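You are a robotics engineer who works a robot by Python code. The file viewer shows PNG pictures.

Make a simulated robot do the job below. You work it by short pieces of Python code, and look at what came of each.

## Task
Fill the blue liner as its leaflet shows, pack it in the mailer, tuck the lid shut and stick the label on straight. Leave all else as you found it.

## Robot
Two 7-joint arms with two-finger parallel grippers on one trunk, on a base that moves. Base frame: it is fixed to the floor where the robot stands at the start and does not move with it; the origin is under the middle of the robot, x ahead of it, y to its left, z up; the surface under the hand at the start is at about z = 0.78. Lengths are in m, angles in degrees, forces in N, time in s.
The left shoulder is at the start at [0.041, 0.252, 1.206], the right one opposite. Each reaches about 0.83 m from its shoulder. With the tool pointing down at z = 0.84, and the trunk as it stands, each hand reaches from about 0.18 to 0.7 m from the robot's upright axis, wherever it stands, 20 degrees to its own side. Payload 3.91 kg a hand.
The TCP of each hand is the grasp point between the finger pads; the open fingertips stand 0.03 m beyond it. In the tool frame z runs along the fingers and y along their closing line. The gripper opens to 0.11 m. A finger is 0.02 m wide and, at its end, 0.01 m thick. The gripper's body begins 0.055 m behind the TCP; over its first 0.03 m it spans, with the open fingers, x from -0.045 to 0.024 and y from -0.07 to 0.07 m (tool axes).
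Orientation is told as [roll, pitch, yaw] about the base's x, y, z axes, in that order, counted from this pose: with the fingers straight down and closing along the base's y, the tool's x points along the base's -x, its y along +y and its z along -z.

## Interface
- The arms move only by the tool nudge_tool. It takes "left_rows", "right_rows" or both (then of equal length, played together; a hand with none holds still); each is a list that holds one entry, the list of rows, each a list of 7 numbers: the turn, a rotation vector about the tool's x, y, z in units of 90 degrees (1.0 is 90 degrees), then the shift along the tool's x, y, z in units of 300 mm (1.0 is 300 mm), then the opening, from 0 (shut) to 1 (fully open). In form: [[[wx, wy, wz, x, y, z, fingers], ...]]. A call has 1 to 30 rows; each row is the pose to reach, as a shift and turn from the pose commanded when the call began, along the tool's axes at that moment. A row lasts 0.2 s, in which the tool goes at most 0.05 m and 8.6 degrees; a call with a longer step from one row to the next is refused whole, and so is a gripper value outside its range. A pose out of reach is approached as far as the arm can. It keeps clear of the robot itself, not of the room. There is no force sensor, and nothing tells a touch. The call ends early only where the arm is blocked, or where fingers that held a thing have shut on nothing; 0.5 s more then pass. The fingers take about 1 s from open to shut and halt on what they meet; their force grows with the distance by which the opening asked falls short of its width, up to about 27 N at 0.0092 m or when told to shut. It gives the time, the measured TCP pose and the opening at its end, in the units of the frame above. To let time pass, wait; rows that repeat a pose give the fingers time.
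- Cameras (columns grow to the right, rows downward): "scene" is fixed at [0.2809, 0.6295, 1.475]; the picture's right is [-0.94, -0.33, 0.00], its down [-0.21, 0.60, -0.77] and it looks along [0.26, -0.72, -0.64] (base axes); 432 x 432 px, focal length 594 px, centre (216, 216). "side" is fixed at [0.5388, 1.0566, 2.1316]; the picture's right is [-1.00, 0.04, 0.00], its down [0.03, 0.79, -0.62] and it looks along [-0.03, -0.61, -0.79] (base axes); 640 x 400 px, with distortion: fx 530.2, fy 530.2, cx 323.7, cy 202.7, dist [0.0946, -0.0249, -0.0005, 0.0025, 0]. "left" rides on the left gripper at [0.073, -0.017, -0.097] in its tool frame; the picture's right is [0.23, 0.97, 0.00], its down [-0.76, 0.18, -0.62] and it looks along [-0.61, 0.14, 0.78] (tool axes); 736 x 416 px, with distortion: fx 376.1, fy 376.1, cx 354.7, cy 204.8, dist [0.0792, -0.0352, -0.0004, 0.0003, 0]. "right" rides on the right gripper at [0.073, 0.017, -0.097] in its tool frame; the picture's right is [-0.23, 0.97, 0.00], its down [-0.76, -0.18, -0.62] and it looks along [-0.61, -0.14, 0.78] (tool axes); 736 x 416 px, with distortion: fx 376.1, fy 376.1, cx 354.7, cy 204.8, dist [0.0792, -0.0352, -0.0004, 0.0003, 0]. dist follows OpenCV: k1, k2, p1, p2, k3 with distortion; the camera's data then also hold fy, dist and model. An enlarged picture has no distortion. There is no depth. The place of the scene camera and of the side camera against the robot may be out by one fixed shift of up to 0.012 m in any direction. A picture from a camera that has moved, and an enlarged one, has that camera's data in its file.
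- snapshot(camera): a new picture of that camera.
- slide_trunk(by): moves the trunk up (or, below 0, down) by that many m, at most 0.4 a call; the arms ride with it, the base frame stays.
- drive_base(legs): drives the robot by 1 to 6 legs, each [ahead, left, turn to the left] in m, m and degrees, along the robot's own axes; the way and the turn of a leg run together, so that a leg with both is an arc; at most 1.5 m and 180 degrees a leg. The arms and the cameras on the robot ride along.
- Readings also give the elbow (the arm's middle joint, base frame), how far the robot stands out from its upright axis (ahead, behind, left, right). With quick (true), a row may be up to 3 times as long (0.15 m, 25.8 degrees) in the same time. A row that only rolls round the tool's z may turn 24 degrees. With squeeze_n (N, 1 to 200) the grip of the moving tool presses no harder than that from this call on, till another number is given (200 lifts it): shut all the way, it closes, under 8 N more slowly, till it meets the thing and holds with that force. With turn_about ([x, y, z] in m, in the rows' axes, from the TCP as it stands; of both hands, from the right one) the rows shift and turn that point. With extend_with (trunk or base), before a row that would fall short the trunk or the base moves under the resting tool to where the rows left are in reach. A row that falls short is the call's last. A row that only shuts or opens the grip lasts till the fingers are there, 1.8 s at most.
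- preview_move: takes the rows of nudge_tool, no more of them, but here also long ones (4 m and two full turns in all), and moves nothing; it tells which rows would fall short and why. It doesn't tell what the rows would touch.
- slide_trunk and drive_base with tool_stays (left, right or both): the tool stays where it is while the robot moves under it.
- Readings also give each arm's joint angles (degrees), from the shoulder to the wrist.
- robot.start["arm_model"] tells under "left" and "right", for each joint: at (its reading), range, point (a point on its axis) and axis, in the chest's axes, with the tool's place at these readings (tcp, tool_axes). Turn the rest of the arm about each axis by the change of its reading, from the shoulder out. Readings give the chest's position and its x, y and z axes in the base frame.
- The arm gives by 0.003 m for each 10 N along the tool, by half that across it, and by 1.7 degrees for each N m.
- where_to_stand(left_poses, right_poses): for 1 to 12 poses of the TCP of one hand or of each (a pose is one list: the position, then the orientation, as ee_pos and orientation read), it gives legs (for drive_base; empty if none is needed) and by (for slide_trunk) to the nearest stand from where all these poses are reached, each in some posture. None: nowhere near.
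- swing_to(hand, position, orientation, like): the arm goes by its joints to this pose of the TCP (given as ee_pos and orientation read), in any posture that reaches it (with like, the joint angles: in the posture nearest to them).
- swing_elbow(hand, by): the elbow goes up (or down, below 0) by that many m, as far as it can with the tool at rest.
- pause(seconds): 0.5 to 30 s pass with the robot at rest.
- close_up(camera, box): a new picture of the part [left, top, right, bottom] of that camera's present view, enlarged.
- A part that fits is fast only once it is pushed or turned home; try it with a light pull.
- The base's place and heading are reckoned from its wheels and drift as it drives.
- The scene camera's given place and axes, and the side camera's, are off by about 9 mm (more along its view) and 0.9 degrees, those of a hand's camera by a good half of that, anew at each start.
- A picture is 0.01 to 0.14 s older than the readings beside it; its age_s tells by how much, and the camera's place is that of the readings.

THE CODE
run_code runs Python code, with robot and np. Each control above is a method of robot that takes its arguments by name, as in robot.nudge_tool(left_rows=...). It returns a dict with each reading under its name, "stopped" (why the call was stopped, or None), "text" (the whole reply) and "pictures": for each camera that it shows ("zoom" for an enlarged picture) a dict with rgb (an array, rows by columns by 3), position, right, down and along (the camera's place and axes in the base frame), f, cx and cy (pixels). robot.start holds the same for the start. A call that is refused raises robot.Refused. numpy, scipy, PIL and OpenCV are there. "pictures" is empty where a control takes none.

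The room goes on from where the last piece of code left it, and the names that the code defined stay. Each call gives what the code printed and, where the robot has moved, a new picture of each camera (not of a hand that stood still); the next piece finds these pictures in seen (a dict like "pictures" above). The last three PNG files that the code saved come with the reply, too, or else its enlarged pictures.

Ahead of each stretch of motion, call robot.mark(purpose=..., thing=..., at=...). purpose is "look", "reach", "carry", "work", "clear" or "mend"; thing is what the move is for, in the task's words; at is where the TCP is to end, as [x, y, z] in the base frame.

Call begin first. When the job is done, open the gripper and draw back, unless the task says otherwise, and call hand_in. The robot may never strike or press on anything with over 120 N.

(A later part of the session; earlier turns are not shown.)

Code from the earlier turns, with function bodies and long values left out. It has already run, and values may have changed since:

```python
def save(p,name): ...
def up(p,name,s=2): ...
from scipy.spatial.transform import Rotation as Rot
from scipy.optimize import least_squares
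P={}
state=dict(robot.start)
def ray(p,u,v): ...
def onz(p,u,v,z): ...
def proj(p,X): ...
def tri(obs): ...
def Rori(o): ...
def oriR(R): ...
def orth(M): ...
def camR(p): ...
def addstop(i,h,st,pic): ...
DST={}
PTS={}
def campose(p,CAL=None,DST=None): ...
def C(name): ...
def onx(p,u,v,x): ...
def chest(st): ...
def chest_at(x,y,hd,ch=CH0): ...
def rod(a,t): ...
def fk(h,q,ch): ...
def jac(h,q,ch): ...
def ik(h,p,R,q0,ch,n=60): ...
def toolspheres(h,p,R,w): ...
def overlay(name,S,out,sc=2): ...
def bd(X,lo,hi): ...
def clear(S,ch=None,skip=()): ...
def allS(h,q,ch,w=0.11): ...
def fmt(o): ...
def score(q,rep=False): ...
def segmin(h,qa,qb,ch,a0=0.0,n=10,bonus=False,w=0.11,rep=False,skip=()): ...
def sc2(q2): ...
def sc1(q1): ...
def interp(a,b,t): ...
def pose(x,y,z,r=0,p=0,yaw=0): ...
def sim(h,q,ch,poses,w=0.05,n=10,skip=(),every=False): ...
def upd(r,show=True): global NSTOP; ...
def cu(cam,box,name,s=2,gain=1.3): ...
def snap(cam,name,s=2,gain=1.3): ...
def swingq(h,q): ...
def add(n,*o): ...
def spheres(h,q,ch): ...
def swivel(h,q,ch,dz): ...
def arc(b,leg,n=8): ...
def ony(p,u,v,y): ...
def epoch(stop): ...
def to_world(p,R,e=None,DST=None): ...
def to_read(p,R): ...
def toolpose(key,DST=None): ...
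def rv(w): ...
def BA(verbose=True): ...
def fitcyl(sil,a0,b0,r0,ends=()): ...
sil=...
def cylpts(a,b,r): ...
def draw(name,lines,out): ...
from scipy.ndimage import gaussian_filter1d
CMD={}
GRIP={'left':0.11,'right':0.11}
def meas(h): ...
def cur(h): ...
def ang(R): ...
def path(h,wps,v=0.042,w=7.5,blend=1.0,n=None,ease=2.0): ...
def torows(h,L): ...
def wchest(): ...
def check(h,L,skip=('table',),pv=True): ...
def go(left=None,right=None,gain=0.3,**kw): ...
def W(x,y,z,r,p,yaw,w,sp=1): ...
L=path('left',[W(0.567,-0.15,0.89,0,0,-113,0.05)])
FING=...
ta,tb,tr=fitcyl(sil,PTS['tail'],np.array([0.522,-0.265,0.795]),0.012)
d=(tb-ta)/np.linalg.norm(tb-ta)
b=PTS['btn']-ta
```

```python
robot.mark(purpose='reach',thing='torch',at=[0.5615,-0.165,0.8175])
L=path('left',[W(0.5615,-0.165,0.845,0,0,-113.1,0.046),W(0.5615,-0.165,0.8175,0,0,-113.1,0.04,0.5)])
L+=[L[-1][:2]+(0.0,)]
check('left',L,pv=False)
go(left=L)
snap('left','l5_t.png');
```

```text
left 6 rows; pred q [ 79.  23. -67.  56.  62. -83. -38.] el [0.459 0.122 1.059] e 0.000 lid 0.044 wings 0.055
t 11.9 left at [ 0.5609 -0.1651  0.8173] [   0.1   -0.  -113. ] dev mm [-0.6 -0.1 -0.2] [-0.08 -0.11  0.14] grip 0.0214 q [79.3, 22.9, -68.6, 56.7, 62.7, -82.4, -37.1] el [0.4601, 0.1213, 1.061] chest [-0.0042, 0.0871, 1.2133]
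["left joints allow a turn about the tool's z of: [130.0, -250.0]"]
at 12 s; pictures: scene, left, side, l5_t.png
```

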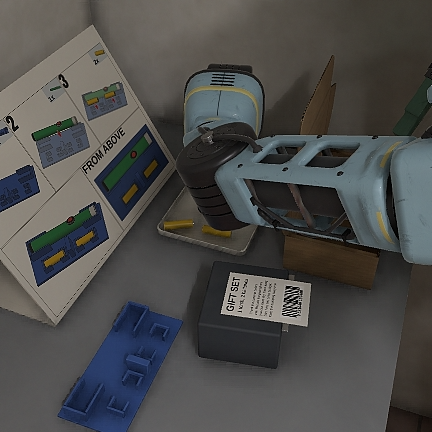

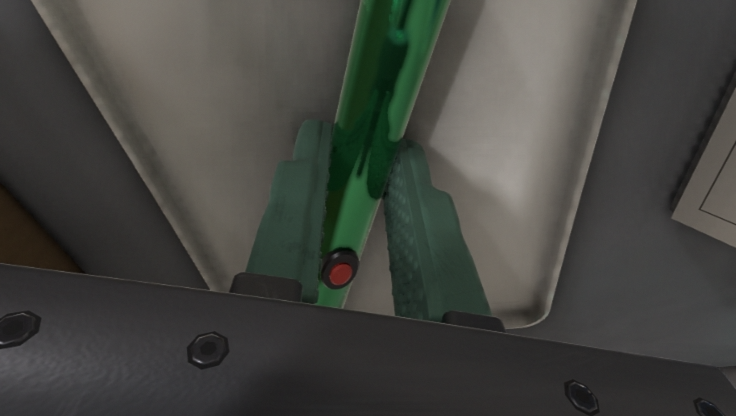

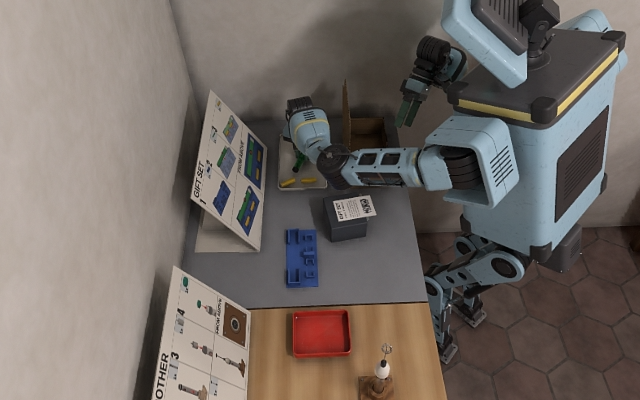

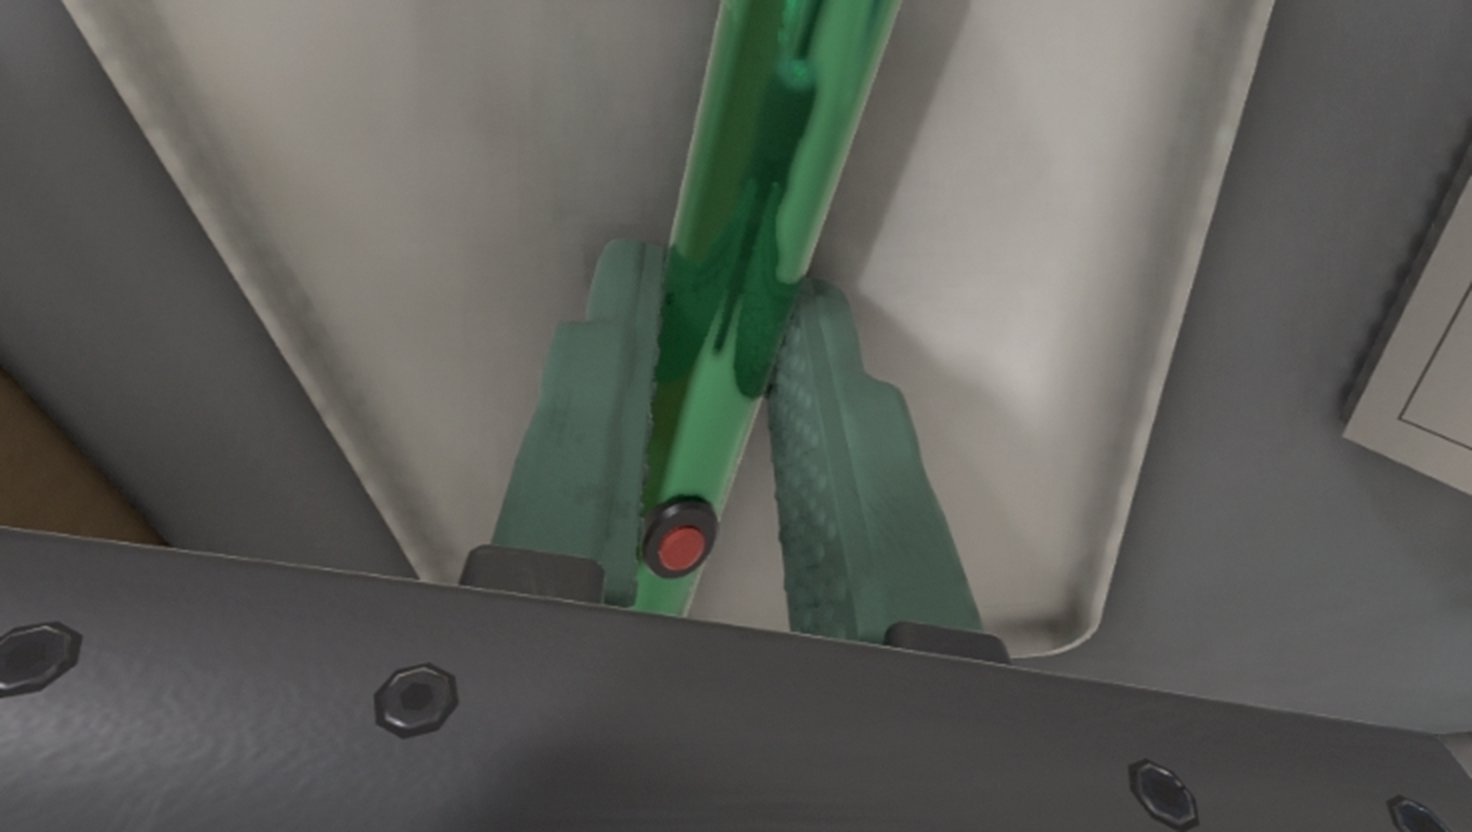

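```python
robot.mark(purpose='carry',thing='torch',at=[0.593,0.2436,0.816])
L=path('left',[W(0.563,-0.16,0.865,0,0,-112,0,0.7),W(0.59,0.2,0.875,0,0,-91,0),W(0.593,0.2436,0.86,0,0,-90,0),W(0.593,0.2436,0.841,0,0,-90,0,0.5)])
check('left',L,pv=False)
go(left=L)
snap('left','l6.png');cu('side',[248,222,355,292],'s6.png');cu('scene',[40,280,192,432],'c6.png');
```

```text
left 15 rows; pred q [ 52.  89. -64. 104.  81. -60. -28.] el [0.444 0.464 1.188] e 0.000 lid 0.047 wings 0.060 disp 0.057
t 15.4 left at [0.5919 0.2454 0.8405] [ -0.1  -0.1 -90.1] dev mm [-1.1  1.8 -0.5] [-0.08  0.09 -0.09] grip 0.0212 q [50.3, 89.3, -62.9, 104.1, 81.1, -60.1, -27.8] el [0.4462, 0.4632, 1.184] chest [-0.0051, 0.0884, 1.2124]
["left joints allow a turn about the tool's z of: [140.0, -200.0]"]
at 15 s; pictures: scene, left, side, l6.png, s6.png, c6.png
```

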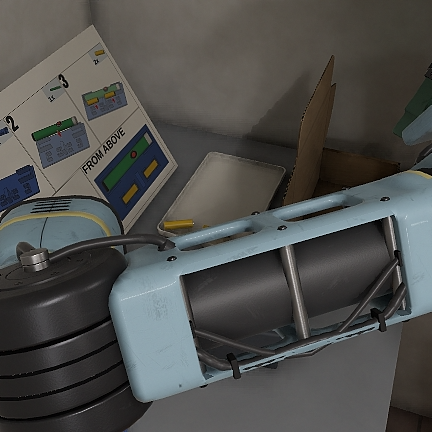

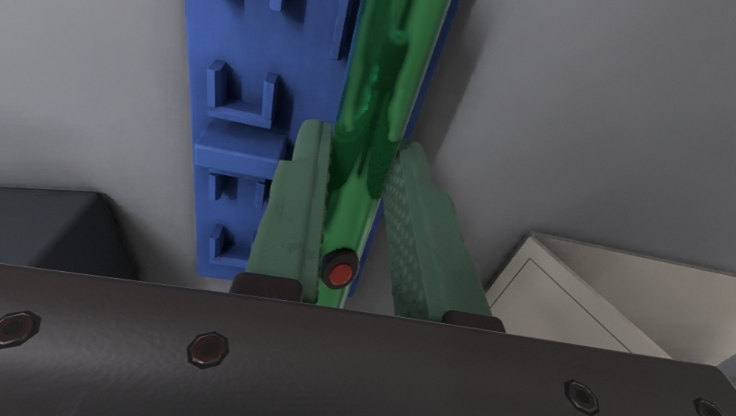

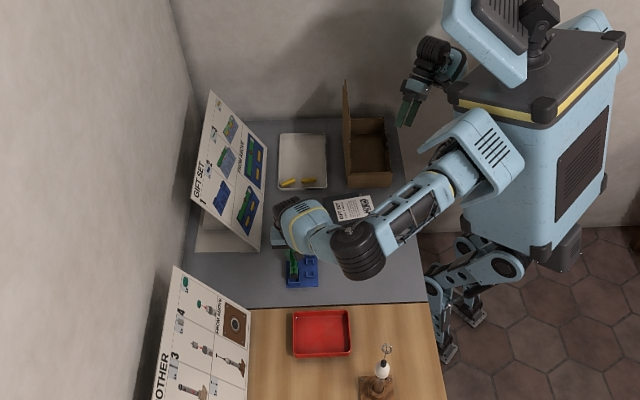

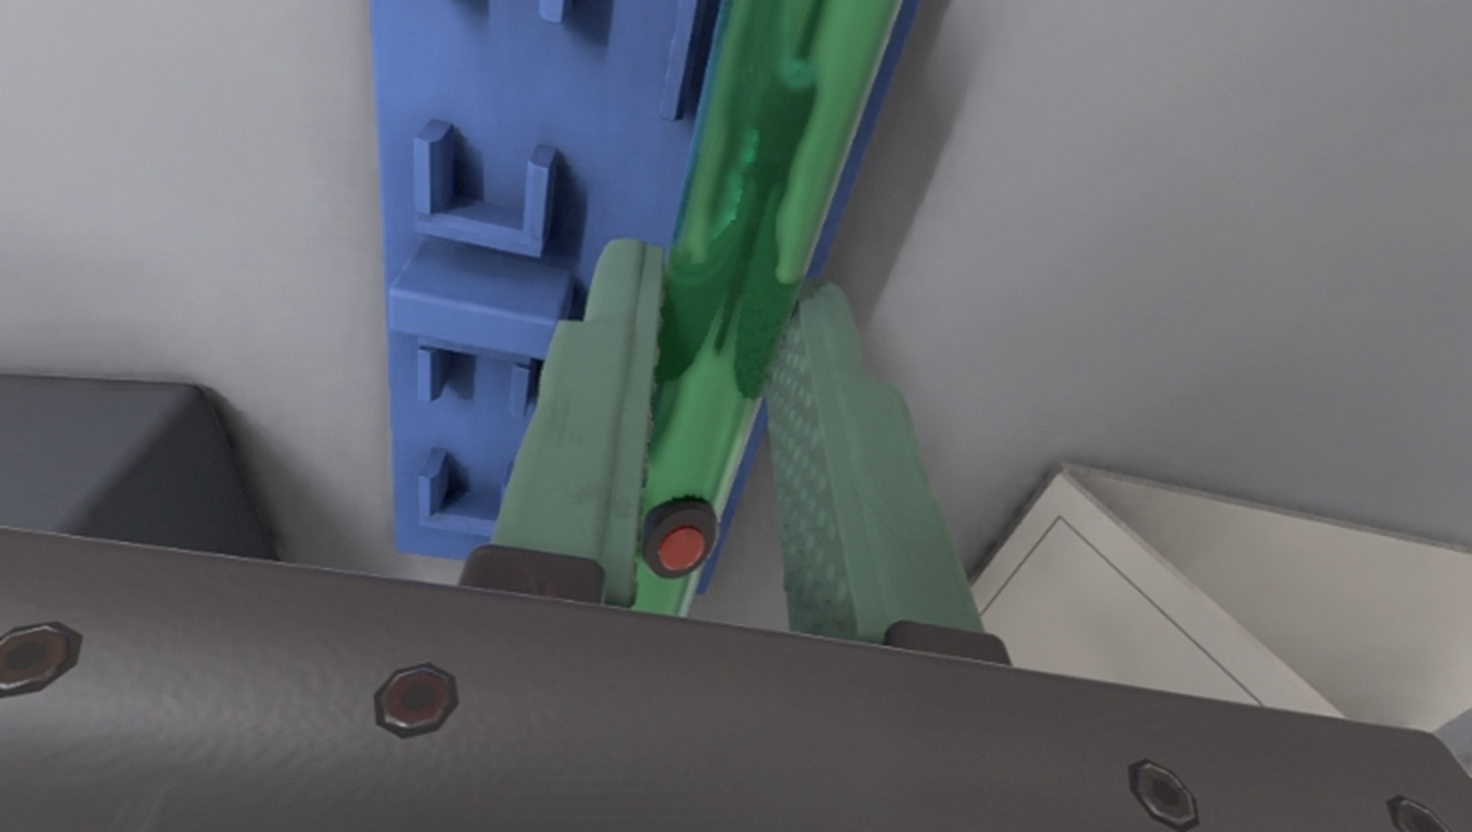

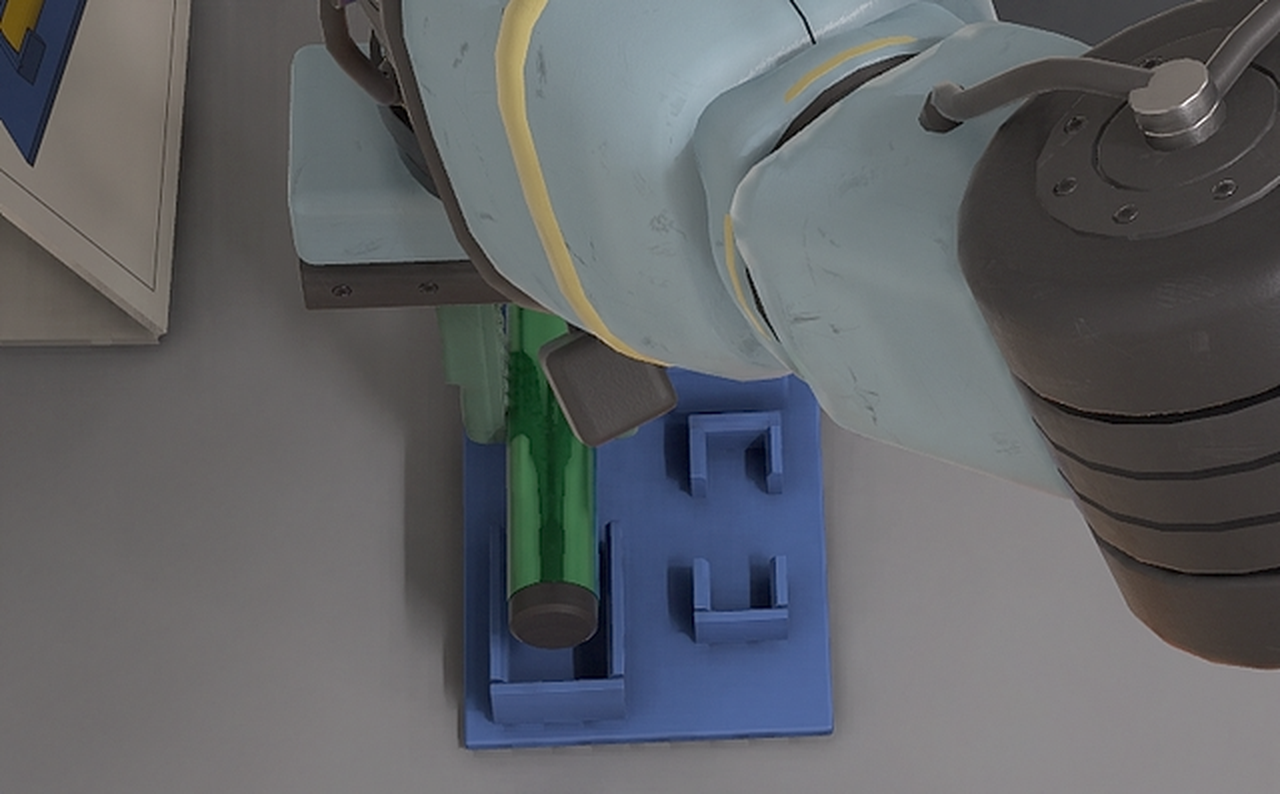

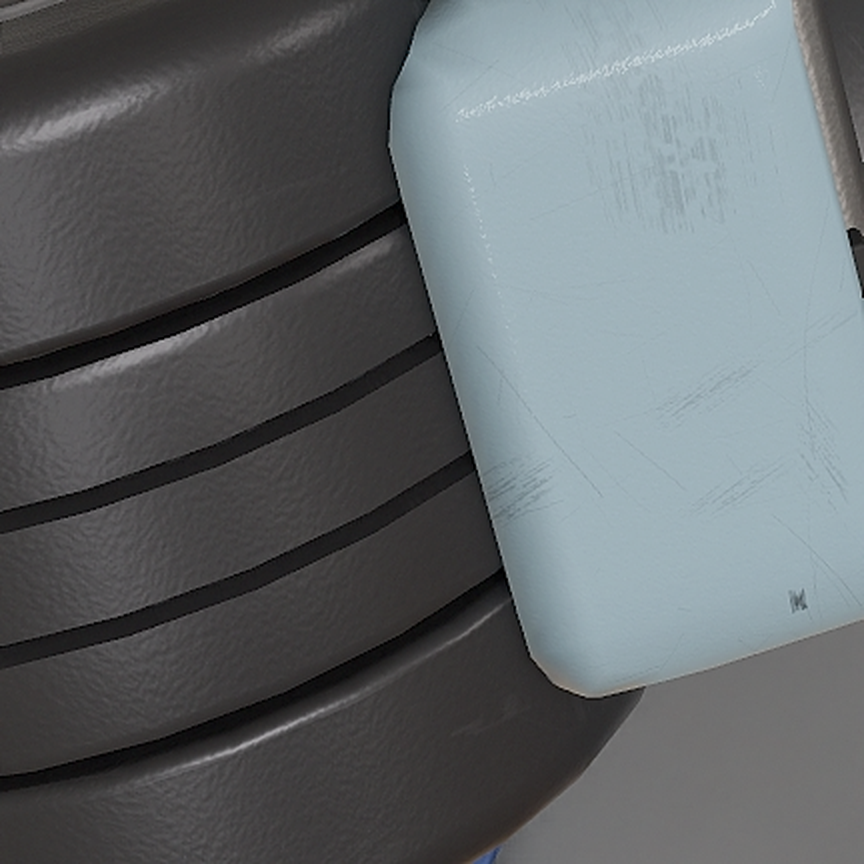

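```python
def locate(name,pairs,sr=0.15):
    """tool pose from known points in a hand picture"""
    p=P[name];key=(p['stop'],p['cam'])
    def res(x):
        DST[key]=x;c=C(name)
        return np.r_[np.concatenate([(proj(c,PTS[k] if isinstance(k,str) else np.array(k))[0]-[u,v])/1.5 for k,u,v in pairs]),x[:3]/0.002,x[3:]/np.radians(sr)]
    s=least_squares(res,np.zeros(6),x_scale=0.001);r=res(s.x)
    print('res px',(r[:-6]*1.5).round(1),'shift',(s.x[:3]*1000).round(1),np.degrees(s.x[3:]).round(2))
    t,R=toolpose(key);print('tool',t,oriR(R).round(2));return t,R
t6,R6=locate('l6',[('lin_NR',395,551),('lin_FR',706,595),('leaf_c',1059,516),('p1_a',420,526),('h_NR',390,329),('h_NL',390,291)])
t5,R5=locate('l5_t',[('leaf_d',1400,418),('btn',680,548)])
tail_t=R5.T@(PTS['tail']-t5);print('tail in tool',tail_t)
X=t6+R6@tail_t;print(X,proj(C('s6'),X),onz(C('s6'),554,622,X[2]))
print('pocket',(PTS['tpL_far']+PTS['tpL_near'])/2,(PTS['tpR_far']+PTS['tpR_near'])/2)
```

```text
res px [ 0.8 -0.9 -1.5 -2.2  0.8  0.7 -0.6  0.9 -0.7  1.7  0.8 -0.8] shift [ 0.  -1.4 -0.9] [ 0.1  -0.01 -0.01]
tool [0.5931 0.2442 0.8403] [ -0.06   0.03 -90.04]
res px [-0.1 -0.2  0.3  0.4] shift [ 1.4 -1.2  0.5] [-0.    0.03  0.03]
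tool [ 0.5623 -0.1649  0.8173] [   0.13    0.02 -112.93]
tail in tool [ 0.0683 -0.0021  0.021 ]
[0.591  0.3125 0.8194] [[561.1117 625.3627]] [0.5927 0.3115 0.8194]
pocket [0.5927 0.3182 0.799 ] [0.5934 0.133  0.7983]
at 15 s; pictures: none, as the robot has not moved
```

```python
CMD['left']=to_read(t6,R6)
L=path('left',[W(0.593,0.2445,0.8152,0,0,-90,0,0.25)])
go(left=L,gain=0)
snap('left','l7.png');cu('side',[248,222,355,292],'s7.png');
```

```text
t 16.6 left at [0.5934 0.2441 0.8175] [  0.   -0.1 -90.1] dev mm [ 0.4 -0.4  2.3] [-0.09 -0.01 -0.07] grip 0.0212 q [48.9, 86.8, -63.8, 101.4, 79.5, -58.0, -27.9] el [0.4493, 0.4522, 1.1737] chest [-0.0052, 0.0879, 1.2124]
["left joints allow a turn about the tool's z of: [140.0, -200.0]"]
at 17 s; pictures: scene, left, side, l7.png, s7.png
```

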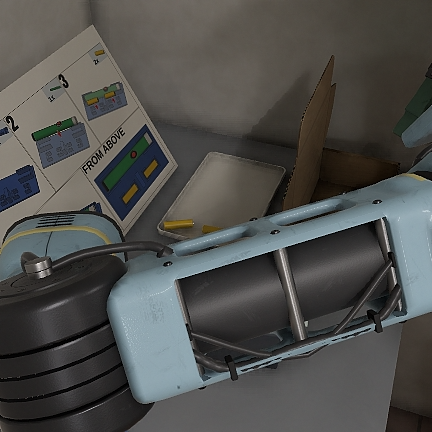

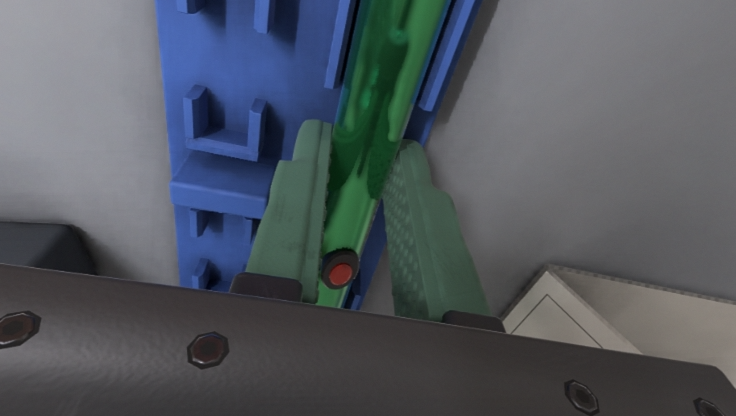

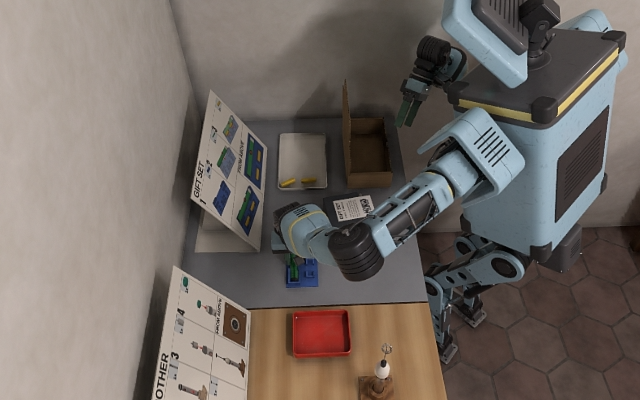

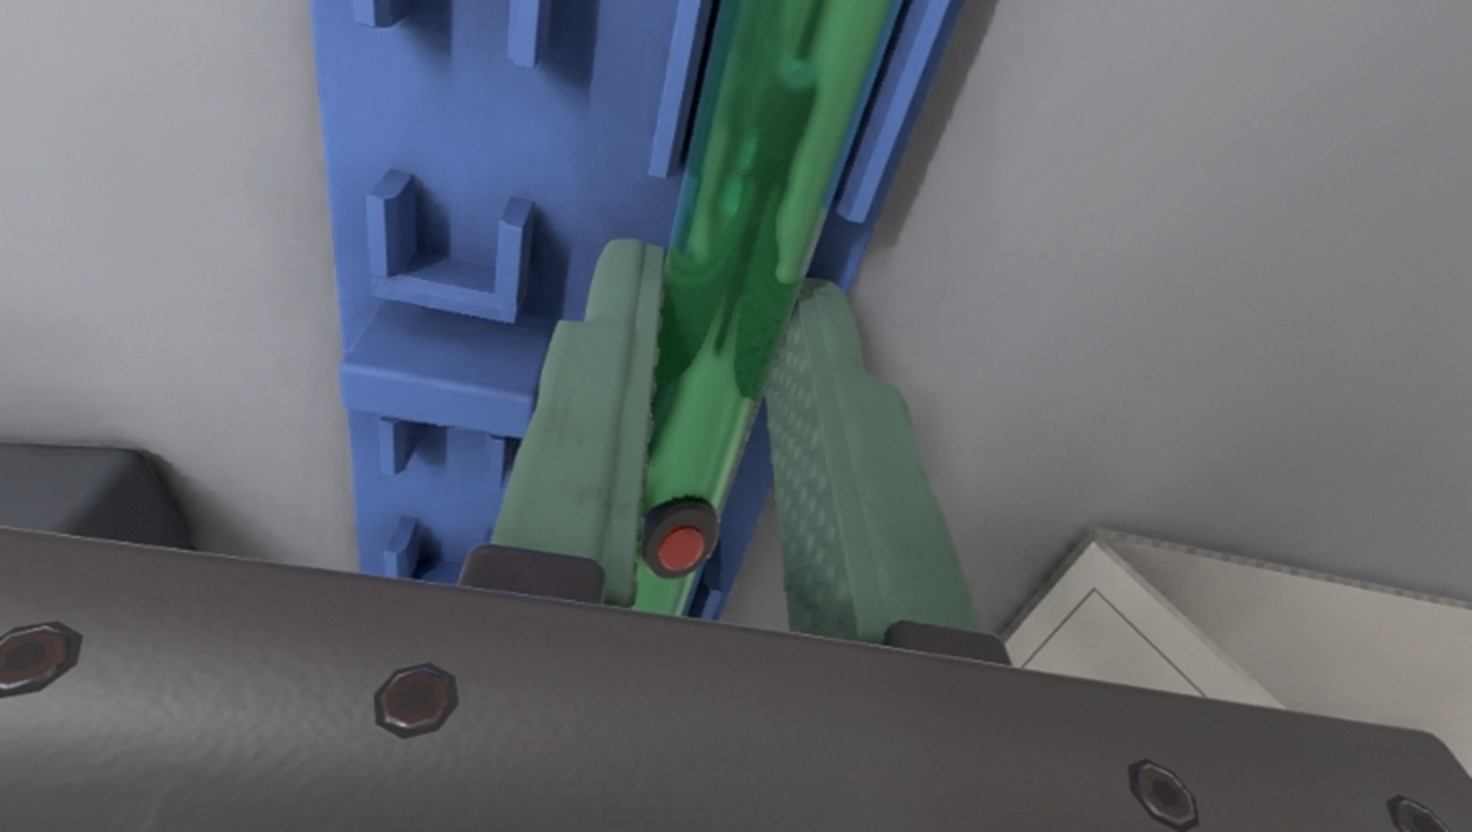

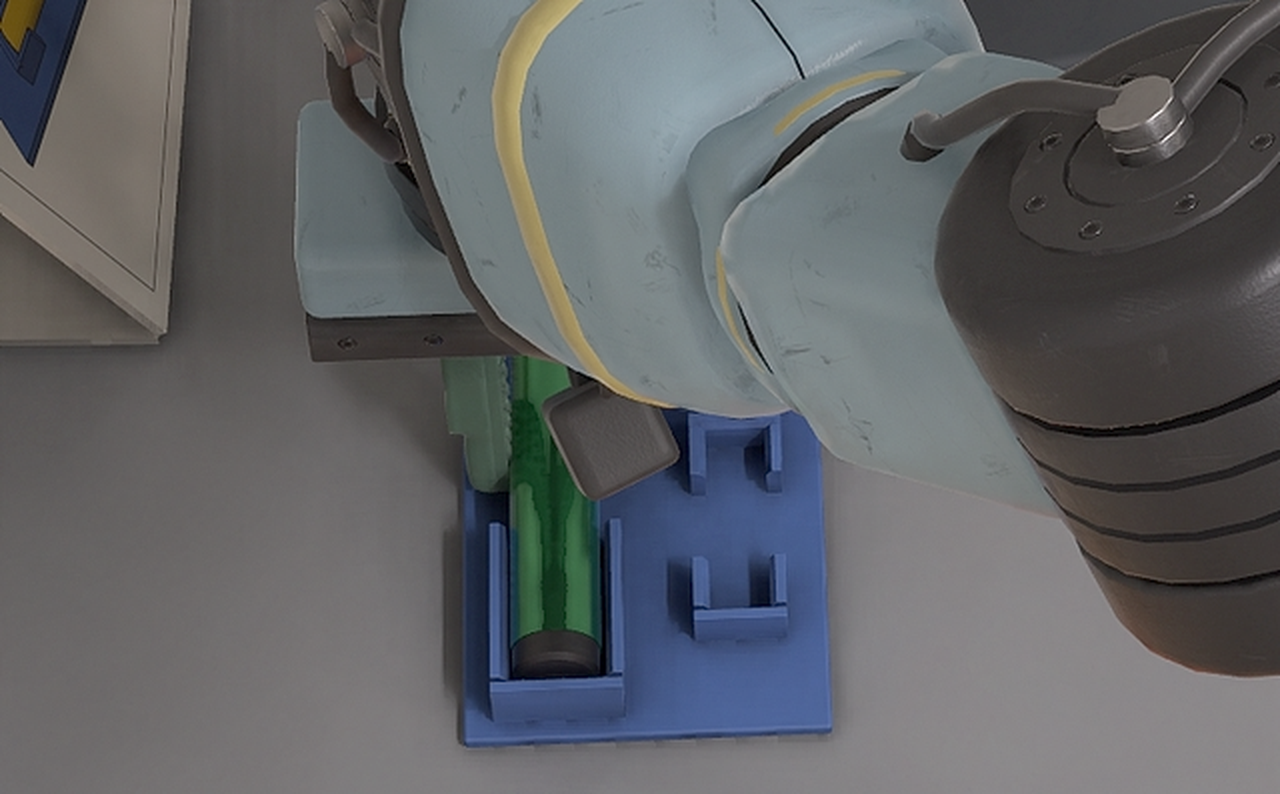

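```python
sh=np.array([0,-0.0005,0])
t7,R7=locate('l7',[('leaf_c',1094,589),(PTS['h_NR']+sh,342,405),(PTS['h_NL']+sh,340,365),(onz(C('l6'),541,256,0.7943)+sh,516,323),(onz(C('l6'),415,231,0.7943)+sh,372,296)])
X=t7+R7@tail_t;print(X)
zb=0.7907
Bf=onz(C('l3_tray'),349,168,zb);Bn=onz(C('l3_tray'),653,460,zb);An=onz(C('l3_tray'),711,593,zb);Af=onz(C('l3_tray'),1026,738,zb)
for f,n in((Bf,Bn),(Af,An)):
    d=n-f;print((f+n)/2,np.linalg.norm(d),np.degrees(np.arctan2(d[1],d[0])))
print(onz(C('s1_tray'),495,635,zb),onz(C('s1_tray'),670,617,zb),onz(C('s1_tray'),273,683,zb),onz(C('s1_tray'),430,616,zb))
print('rim',[onz(C('l3_tray'),u,v,0.789) for u,v in[(525,0),(800,330),(1070,680),(1093,735),(1060,780),(970,828)]])
print('rim s',[onz(C('s1_tray'),u,v,0.789) for u,v in[(500,710),(300,714),(244,680)]])
```

```text
res px [-0.1 -0.1 -0.1  2.5  1.8 -0.7 -0.6 -1.1 -1.1 -0.5] shift [ 0.2 -0.1  0.1] [0.   0.05 0.05]
tool [0.5934 0.2446 0.8174] [ -0.05  -0.05 -90.01]
[0.5913 0.3128 0.7964]
[ 0.5438 -0.0614  0.7907] 0.049614552609414095 4.709512474190988
[ 0.61   -0.0555  0.7907] 0.049466976255716846 -152.17084204870898
[ 0.5692 -0.0587  0.7907] [ 0.5189 -0.0633  0.7907] [ 0.6327 -0.0437  0.7907] [ 0.5878 -0.0666  0.7907]
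rim [array([ 0.5168, -0.0305,  0.789 ]), array([ 0.5657, -0.0304,  0.789 ]), array([ 0.628 , -0.0329,  0.789 ]), array([ 0.6376, -0.0359,  0.789 ]), array([ 0.6414, -0.0452,  0.789 ]), array([ 0.6411, -0.0628,  0.789 ])]
rim s [array([ 0.5683, -0.0323,  0.789 ]), array([ 0.6251, -0.0333,  0.789 ]), array([ 0.6411, -0.0465,  0.789 ])]
at 17 s; pictures: none, as the robot has not moved
```

```python
robot.mark(purpose='clear',thing='torch',at=[0.593,0.244,0.86])
c=cur('left')
go(left=[c+(0.034,)],gain=0)
CMD['left']=to_read(np.array([0.5932,0.2445,0.8165]),c[1])
robot.mark(purpose='reach',thing='battery',at=[0.544,-0.061,0.816])
L=path('left',[W(0.593,0.2445,0.87,0,0,-90,0.034,0.7),W(0.585,0.12,0.895,0,0,-55,0.034),W(0.548,-0.055,0.88,0,0,2,0.034),W(0.544,-0.0614,0.855,0,0,4.9,0.034,0.7)])
check('left',L,pv=False)
go(left=L)
cu('left',[200,0,560,260],'l8.png');cu('side',[248,222,355,292],'s8.png');cu('scene',[50,290,192,432],'c8.png');
```

```text
t 17.1 left at [0.5946 0.2436 0.8151] [ -0.1  -0.  -90.1] dev mm [ 1.6 -0.9 -0.1] [-0.03  0.06 -0.08] grip 0.0345 q [48.8, 86.6, -63.9, 101.3, 79.3, -57.8, -27.8] el [0.4519, 0.4554, 1.1752] chest [-0.0032, 0.0871, 1.2127]
["left joints allow a turn about the tool's z of: [140.0, -200.0]"]
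left 17 rows; pred q [ 67.  41. -56.  89.  60. -93.  88.] el [0.481 0.241 1.044] e 0.000 lid 0.022 wings 0.022 disp 0.046
t 21.0 left at [ 0.5452 -0.0619  0.8544] [-0.   0.1  5.1] dev mm [ 1.2 -0.5 -0.6] [-0.04  0.08  0.21] grip 0.0345 q [69.1, 41.9, -58.7, 88.5, 61.8, -91.4, 88.6] el [0.485, 0.2354, 1.0484] chest [-0.0032, 0.0871, 1.2125]
["left joints allow a turn about the tool's z of: [260.0, -110.0]"]
at 21 s; pictures: scene, left, side, l8.png, s8.png, c8.png
```

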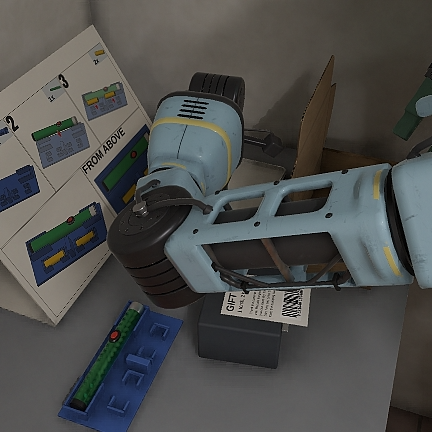

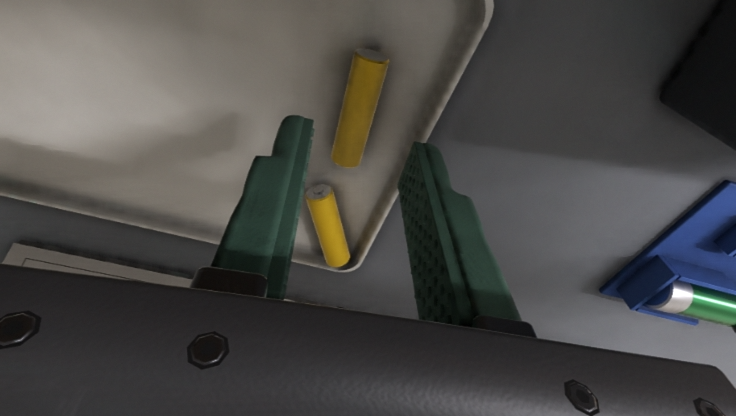

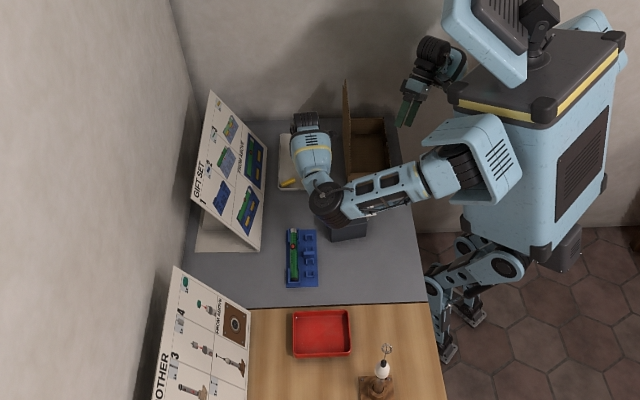

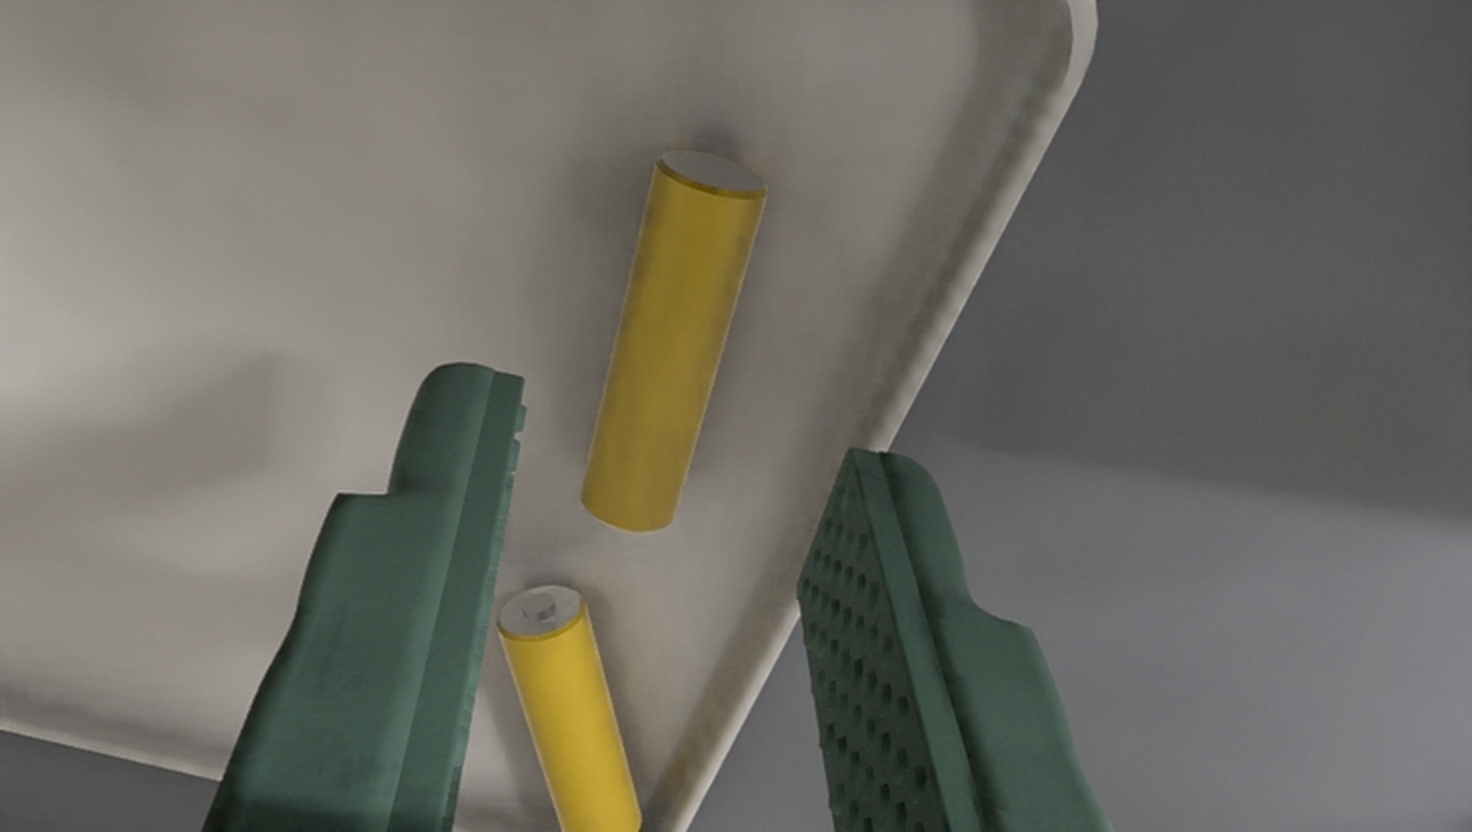

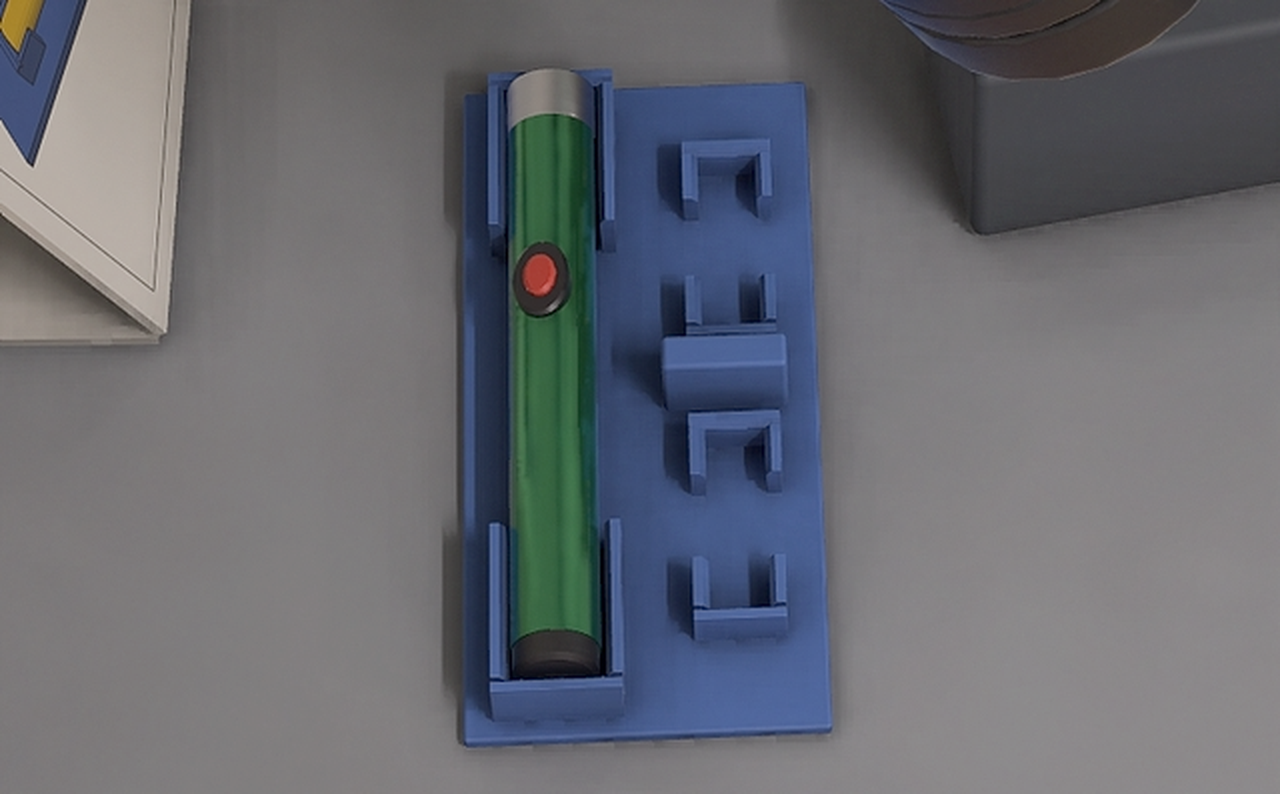

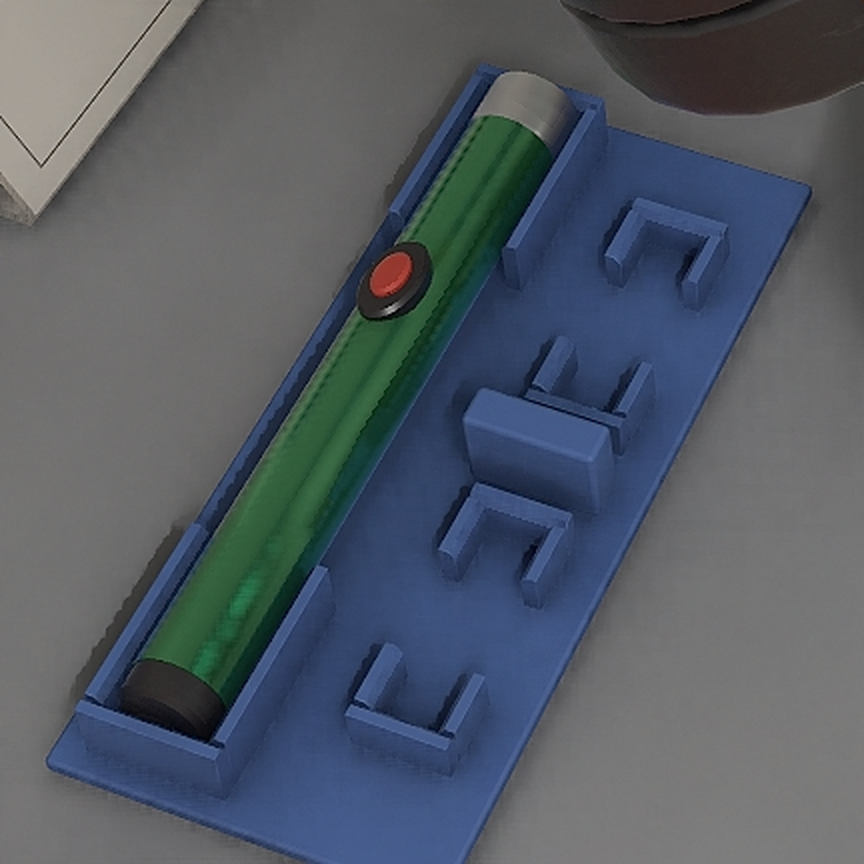

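```python
print('btn',tri([(C('s8'),539,274),(C('c8'),390,273)]),tri([(C('s8'),804,84),(C('c8'),812,186)]),tri([(C('s8'),465,742),(C('c8'),47,764)]))
t8,R8=locate('l8',[('B_flat',712,171),('A_nub',538,604)])
print(cur('left')[0])
print(onz(C('l8'),712,171,zb),onz(C('l8'),628,504,zb))
for z in(0.79,0.795):
    print(z,onz(C('l8'),1000,235,z),onz(C('l8'),730,745,z),onz(C('l3_tray'),835,320,z),onz(C('l3_tray'),1080,625,z))
cu('left',[580,170,736,340],'a.png');
```

```text
btn (array([0.5962, 0.2029, 0.8089]), array([0.0003, 0.0003])) (array([0.5258, 0.1278, 0.7822]), array([0.0004, 0.0004])) (array([0.6167, 0.323 , 0.7819]), array([0.0002, 0.0002]))
res px [-0.1 -0.2  0.1  0.1] shift [-1.7 -0.3 -0.1] [-0.    0.    0.01]
tool [ 0.5435 -0.0609  0.8548] [-0.05  0.11  5.09]
[ 0.5443 -0.0616  0.8548]
[ 0.519  -0.0636  0.7907] [ 0.567  -0.0592  0.7907]
0.79 [ 0.5153 -0.0265  0.79  ] [ 0.6074 -0.0285  0.79  ] [ 0.567  -0.0251  0.79  ] [ 0.6209 -0.0255  0.79  ]
0.795 [ 0.514  -0.0284  0.795 ] [ 0.6032 -0.0303  0.795 ] [ 0.566  -0.0229  0.795 ] [ 0.619  -0.0233  0.795 ]
at 21 s; pictures: a.png
```

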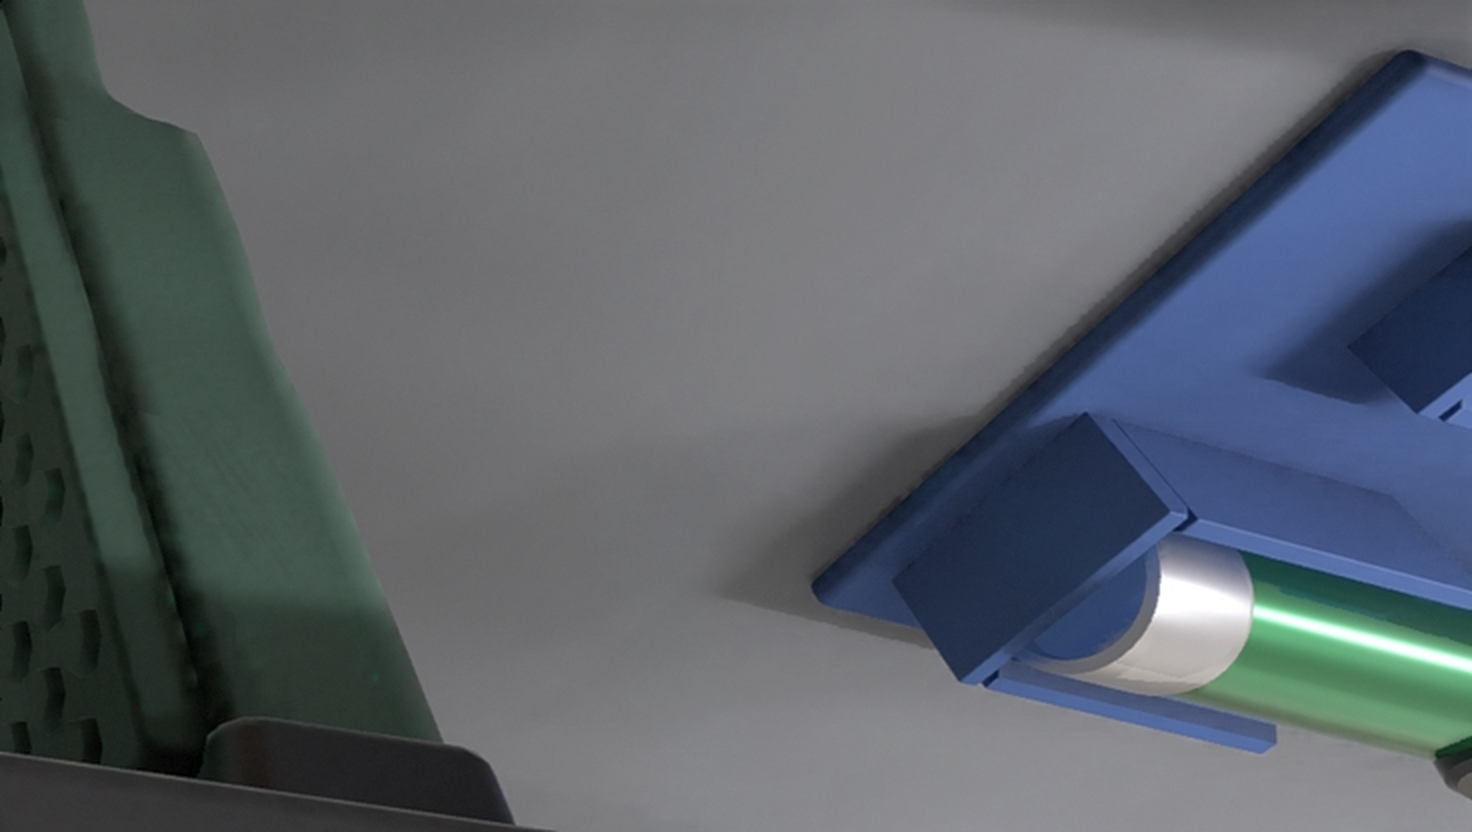

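```python
CMD['left']=to_read(t8,R8)
L=path('left',[W(0.5438,-0.0613,0.8158,0,0,4.9,0.028,0.4)])
L+=[L[-1][:2]+(0.0,)]
go(left=L,gain=0)
cu('left',[200,0,560,260],'l9.png');
```

```text
t 22.7 left at [ 0.5448 -0.062   0.8153] [0.  0.2 4.4] dev mm [ 1.  -0.7 -0.5] [-0.01  0.22 -0.46] grip 0.0129 q [66.5, 40.1, -59.8, 84.2, 59.4, -87.1, 86.2] el [0.4766, 0.2347, 1.037] chest [-0.0032, 0.087, 1.2125]
["left joints allow a turn about the tool's z of: [260.0, -140.0]"]
at 23 s; pictures: scene, left, side, l9.png
```

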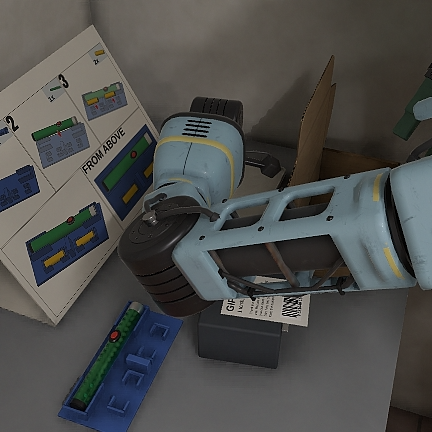

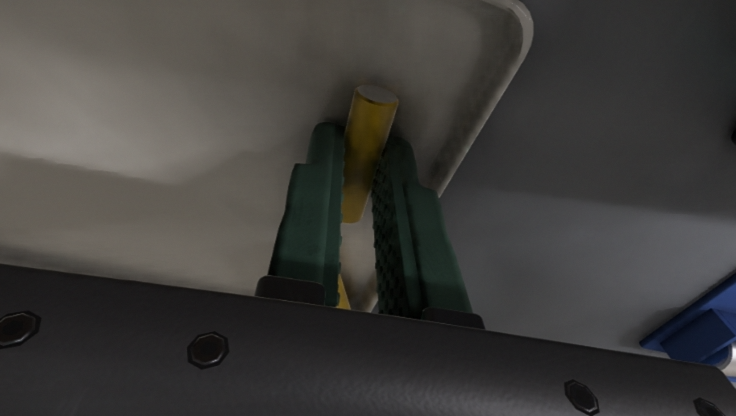

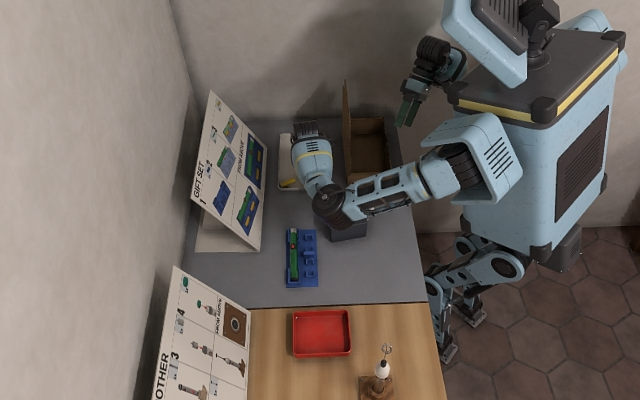

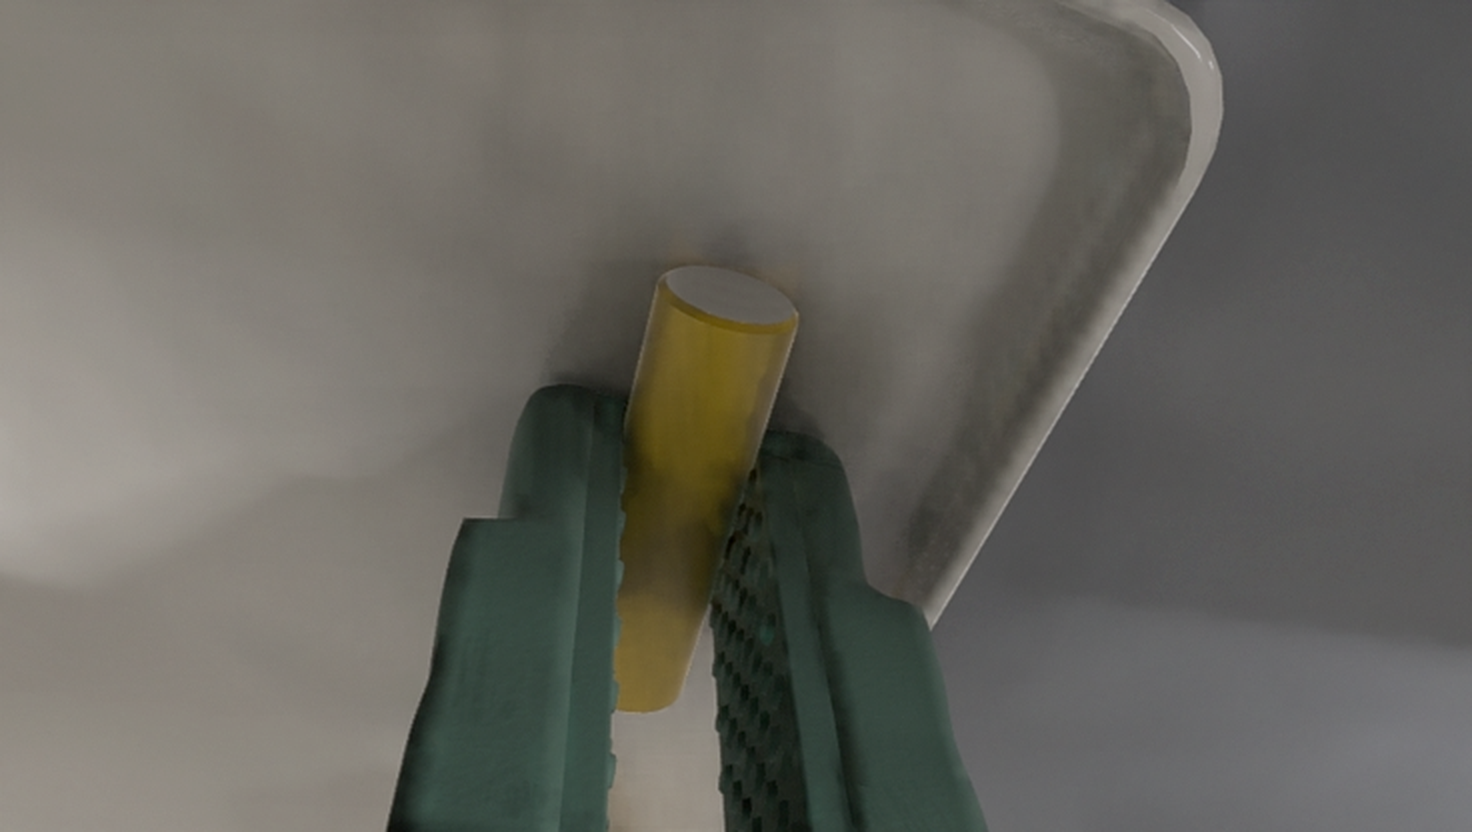

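```python
def intool(name,u,v,axis,val):
    p=P[name];t,R=toolpose((p['stop'],p['cam']));o,d=ray(C(name),u,v);o=R.T@(o-t);d=R.T@d
    return o+d*(val-o[axis])/d[axis]
print(intool('l9',729,296,2,0.025))
robot.mark(purpose='carry',thing='battery',at=[0.547,0.267,0.815])
L=path('left',[W(0.546,-0.06,0.86,0,0,3,0,0.7),W(0.565,0.09,0.895,0,0,-45,0),W(0.549,0.255,0.875,0,0,-87,0),W(0.547,0.2672,0.856,0,0,-90,0),W(0.547,0.2672,0.836,0,0,-90,0,0.5)])
check('left',L,pv=False)
go(left=L)
snap('left','l10.png');cu('left',[200,0,560,260],'l10z.png');cu('side',[248,222,355,292],'s10.png');
```

```text
[ 0.0249 -0.0002  0.025 ]
left 17 rows; pred q [ 48.  96. -69. 114.  78. -53. -22.] el [0.431 0.48  1.217] e 0.000 lid 0.022 wings 0.022 disp 0.037
STOPPED t: 24.0
left_ee_pos: [0.5509, -0.0201, 0.8705]
left_orientation: [-0.3, -0.3, -11.8]
left_grip_width: 0.0
left_joint angles: [67.4, 50.2, -57.4, 96.1, 64.9, -91.0, 72.1]
left_elbow: [0.4919, 0.2864, 1.0657]
right_ee_pos: [0.2552, -0.0681, 1.0542]
right_orientation: [39.6, -2.0, -33.1]
right_grip_width: 0.1101
right_joint angles: [58.1, -0.7, -42.8, 122.3, -117.7, 106.6, -107.2]
right_elbow: [0.0034, -0.2471, 0.965]
left joints allow a turn about the tool's z of: [250.0, -120.0]
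trunk travel left (down, up): [-0.462, 0.052]
robot x, y, heading: [-0.0195, 0.105, -45.7]
stands out: [0.537, 0.28, 0.571, 0.318]
chest position: [-0.0032, 0.0876, 1.2125]
chest axes: [[0.6606, -0.6799, -0.3182], [0.7171, 0.6969, -0.0003], [0.222, -0.228, 0.948]]
stopped in row 5 (left hand): the held thing left the tool; the commanded pose is now the measured one
at 24 s; pictures: scene, left, side, l10.png, l10z.png, s10.png
```

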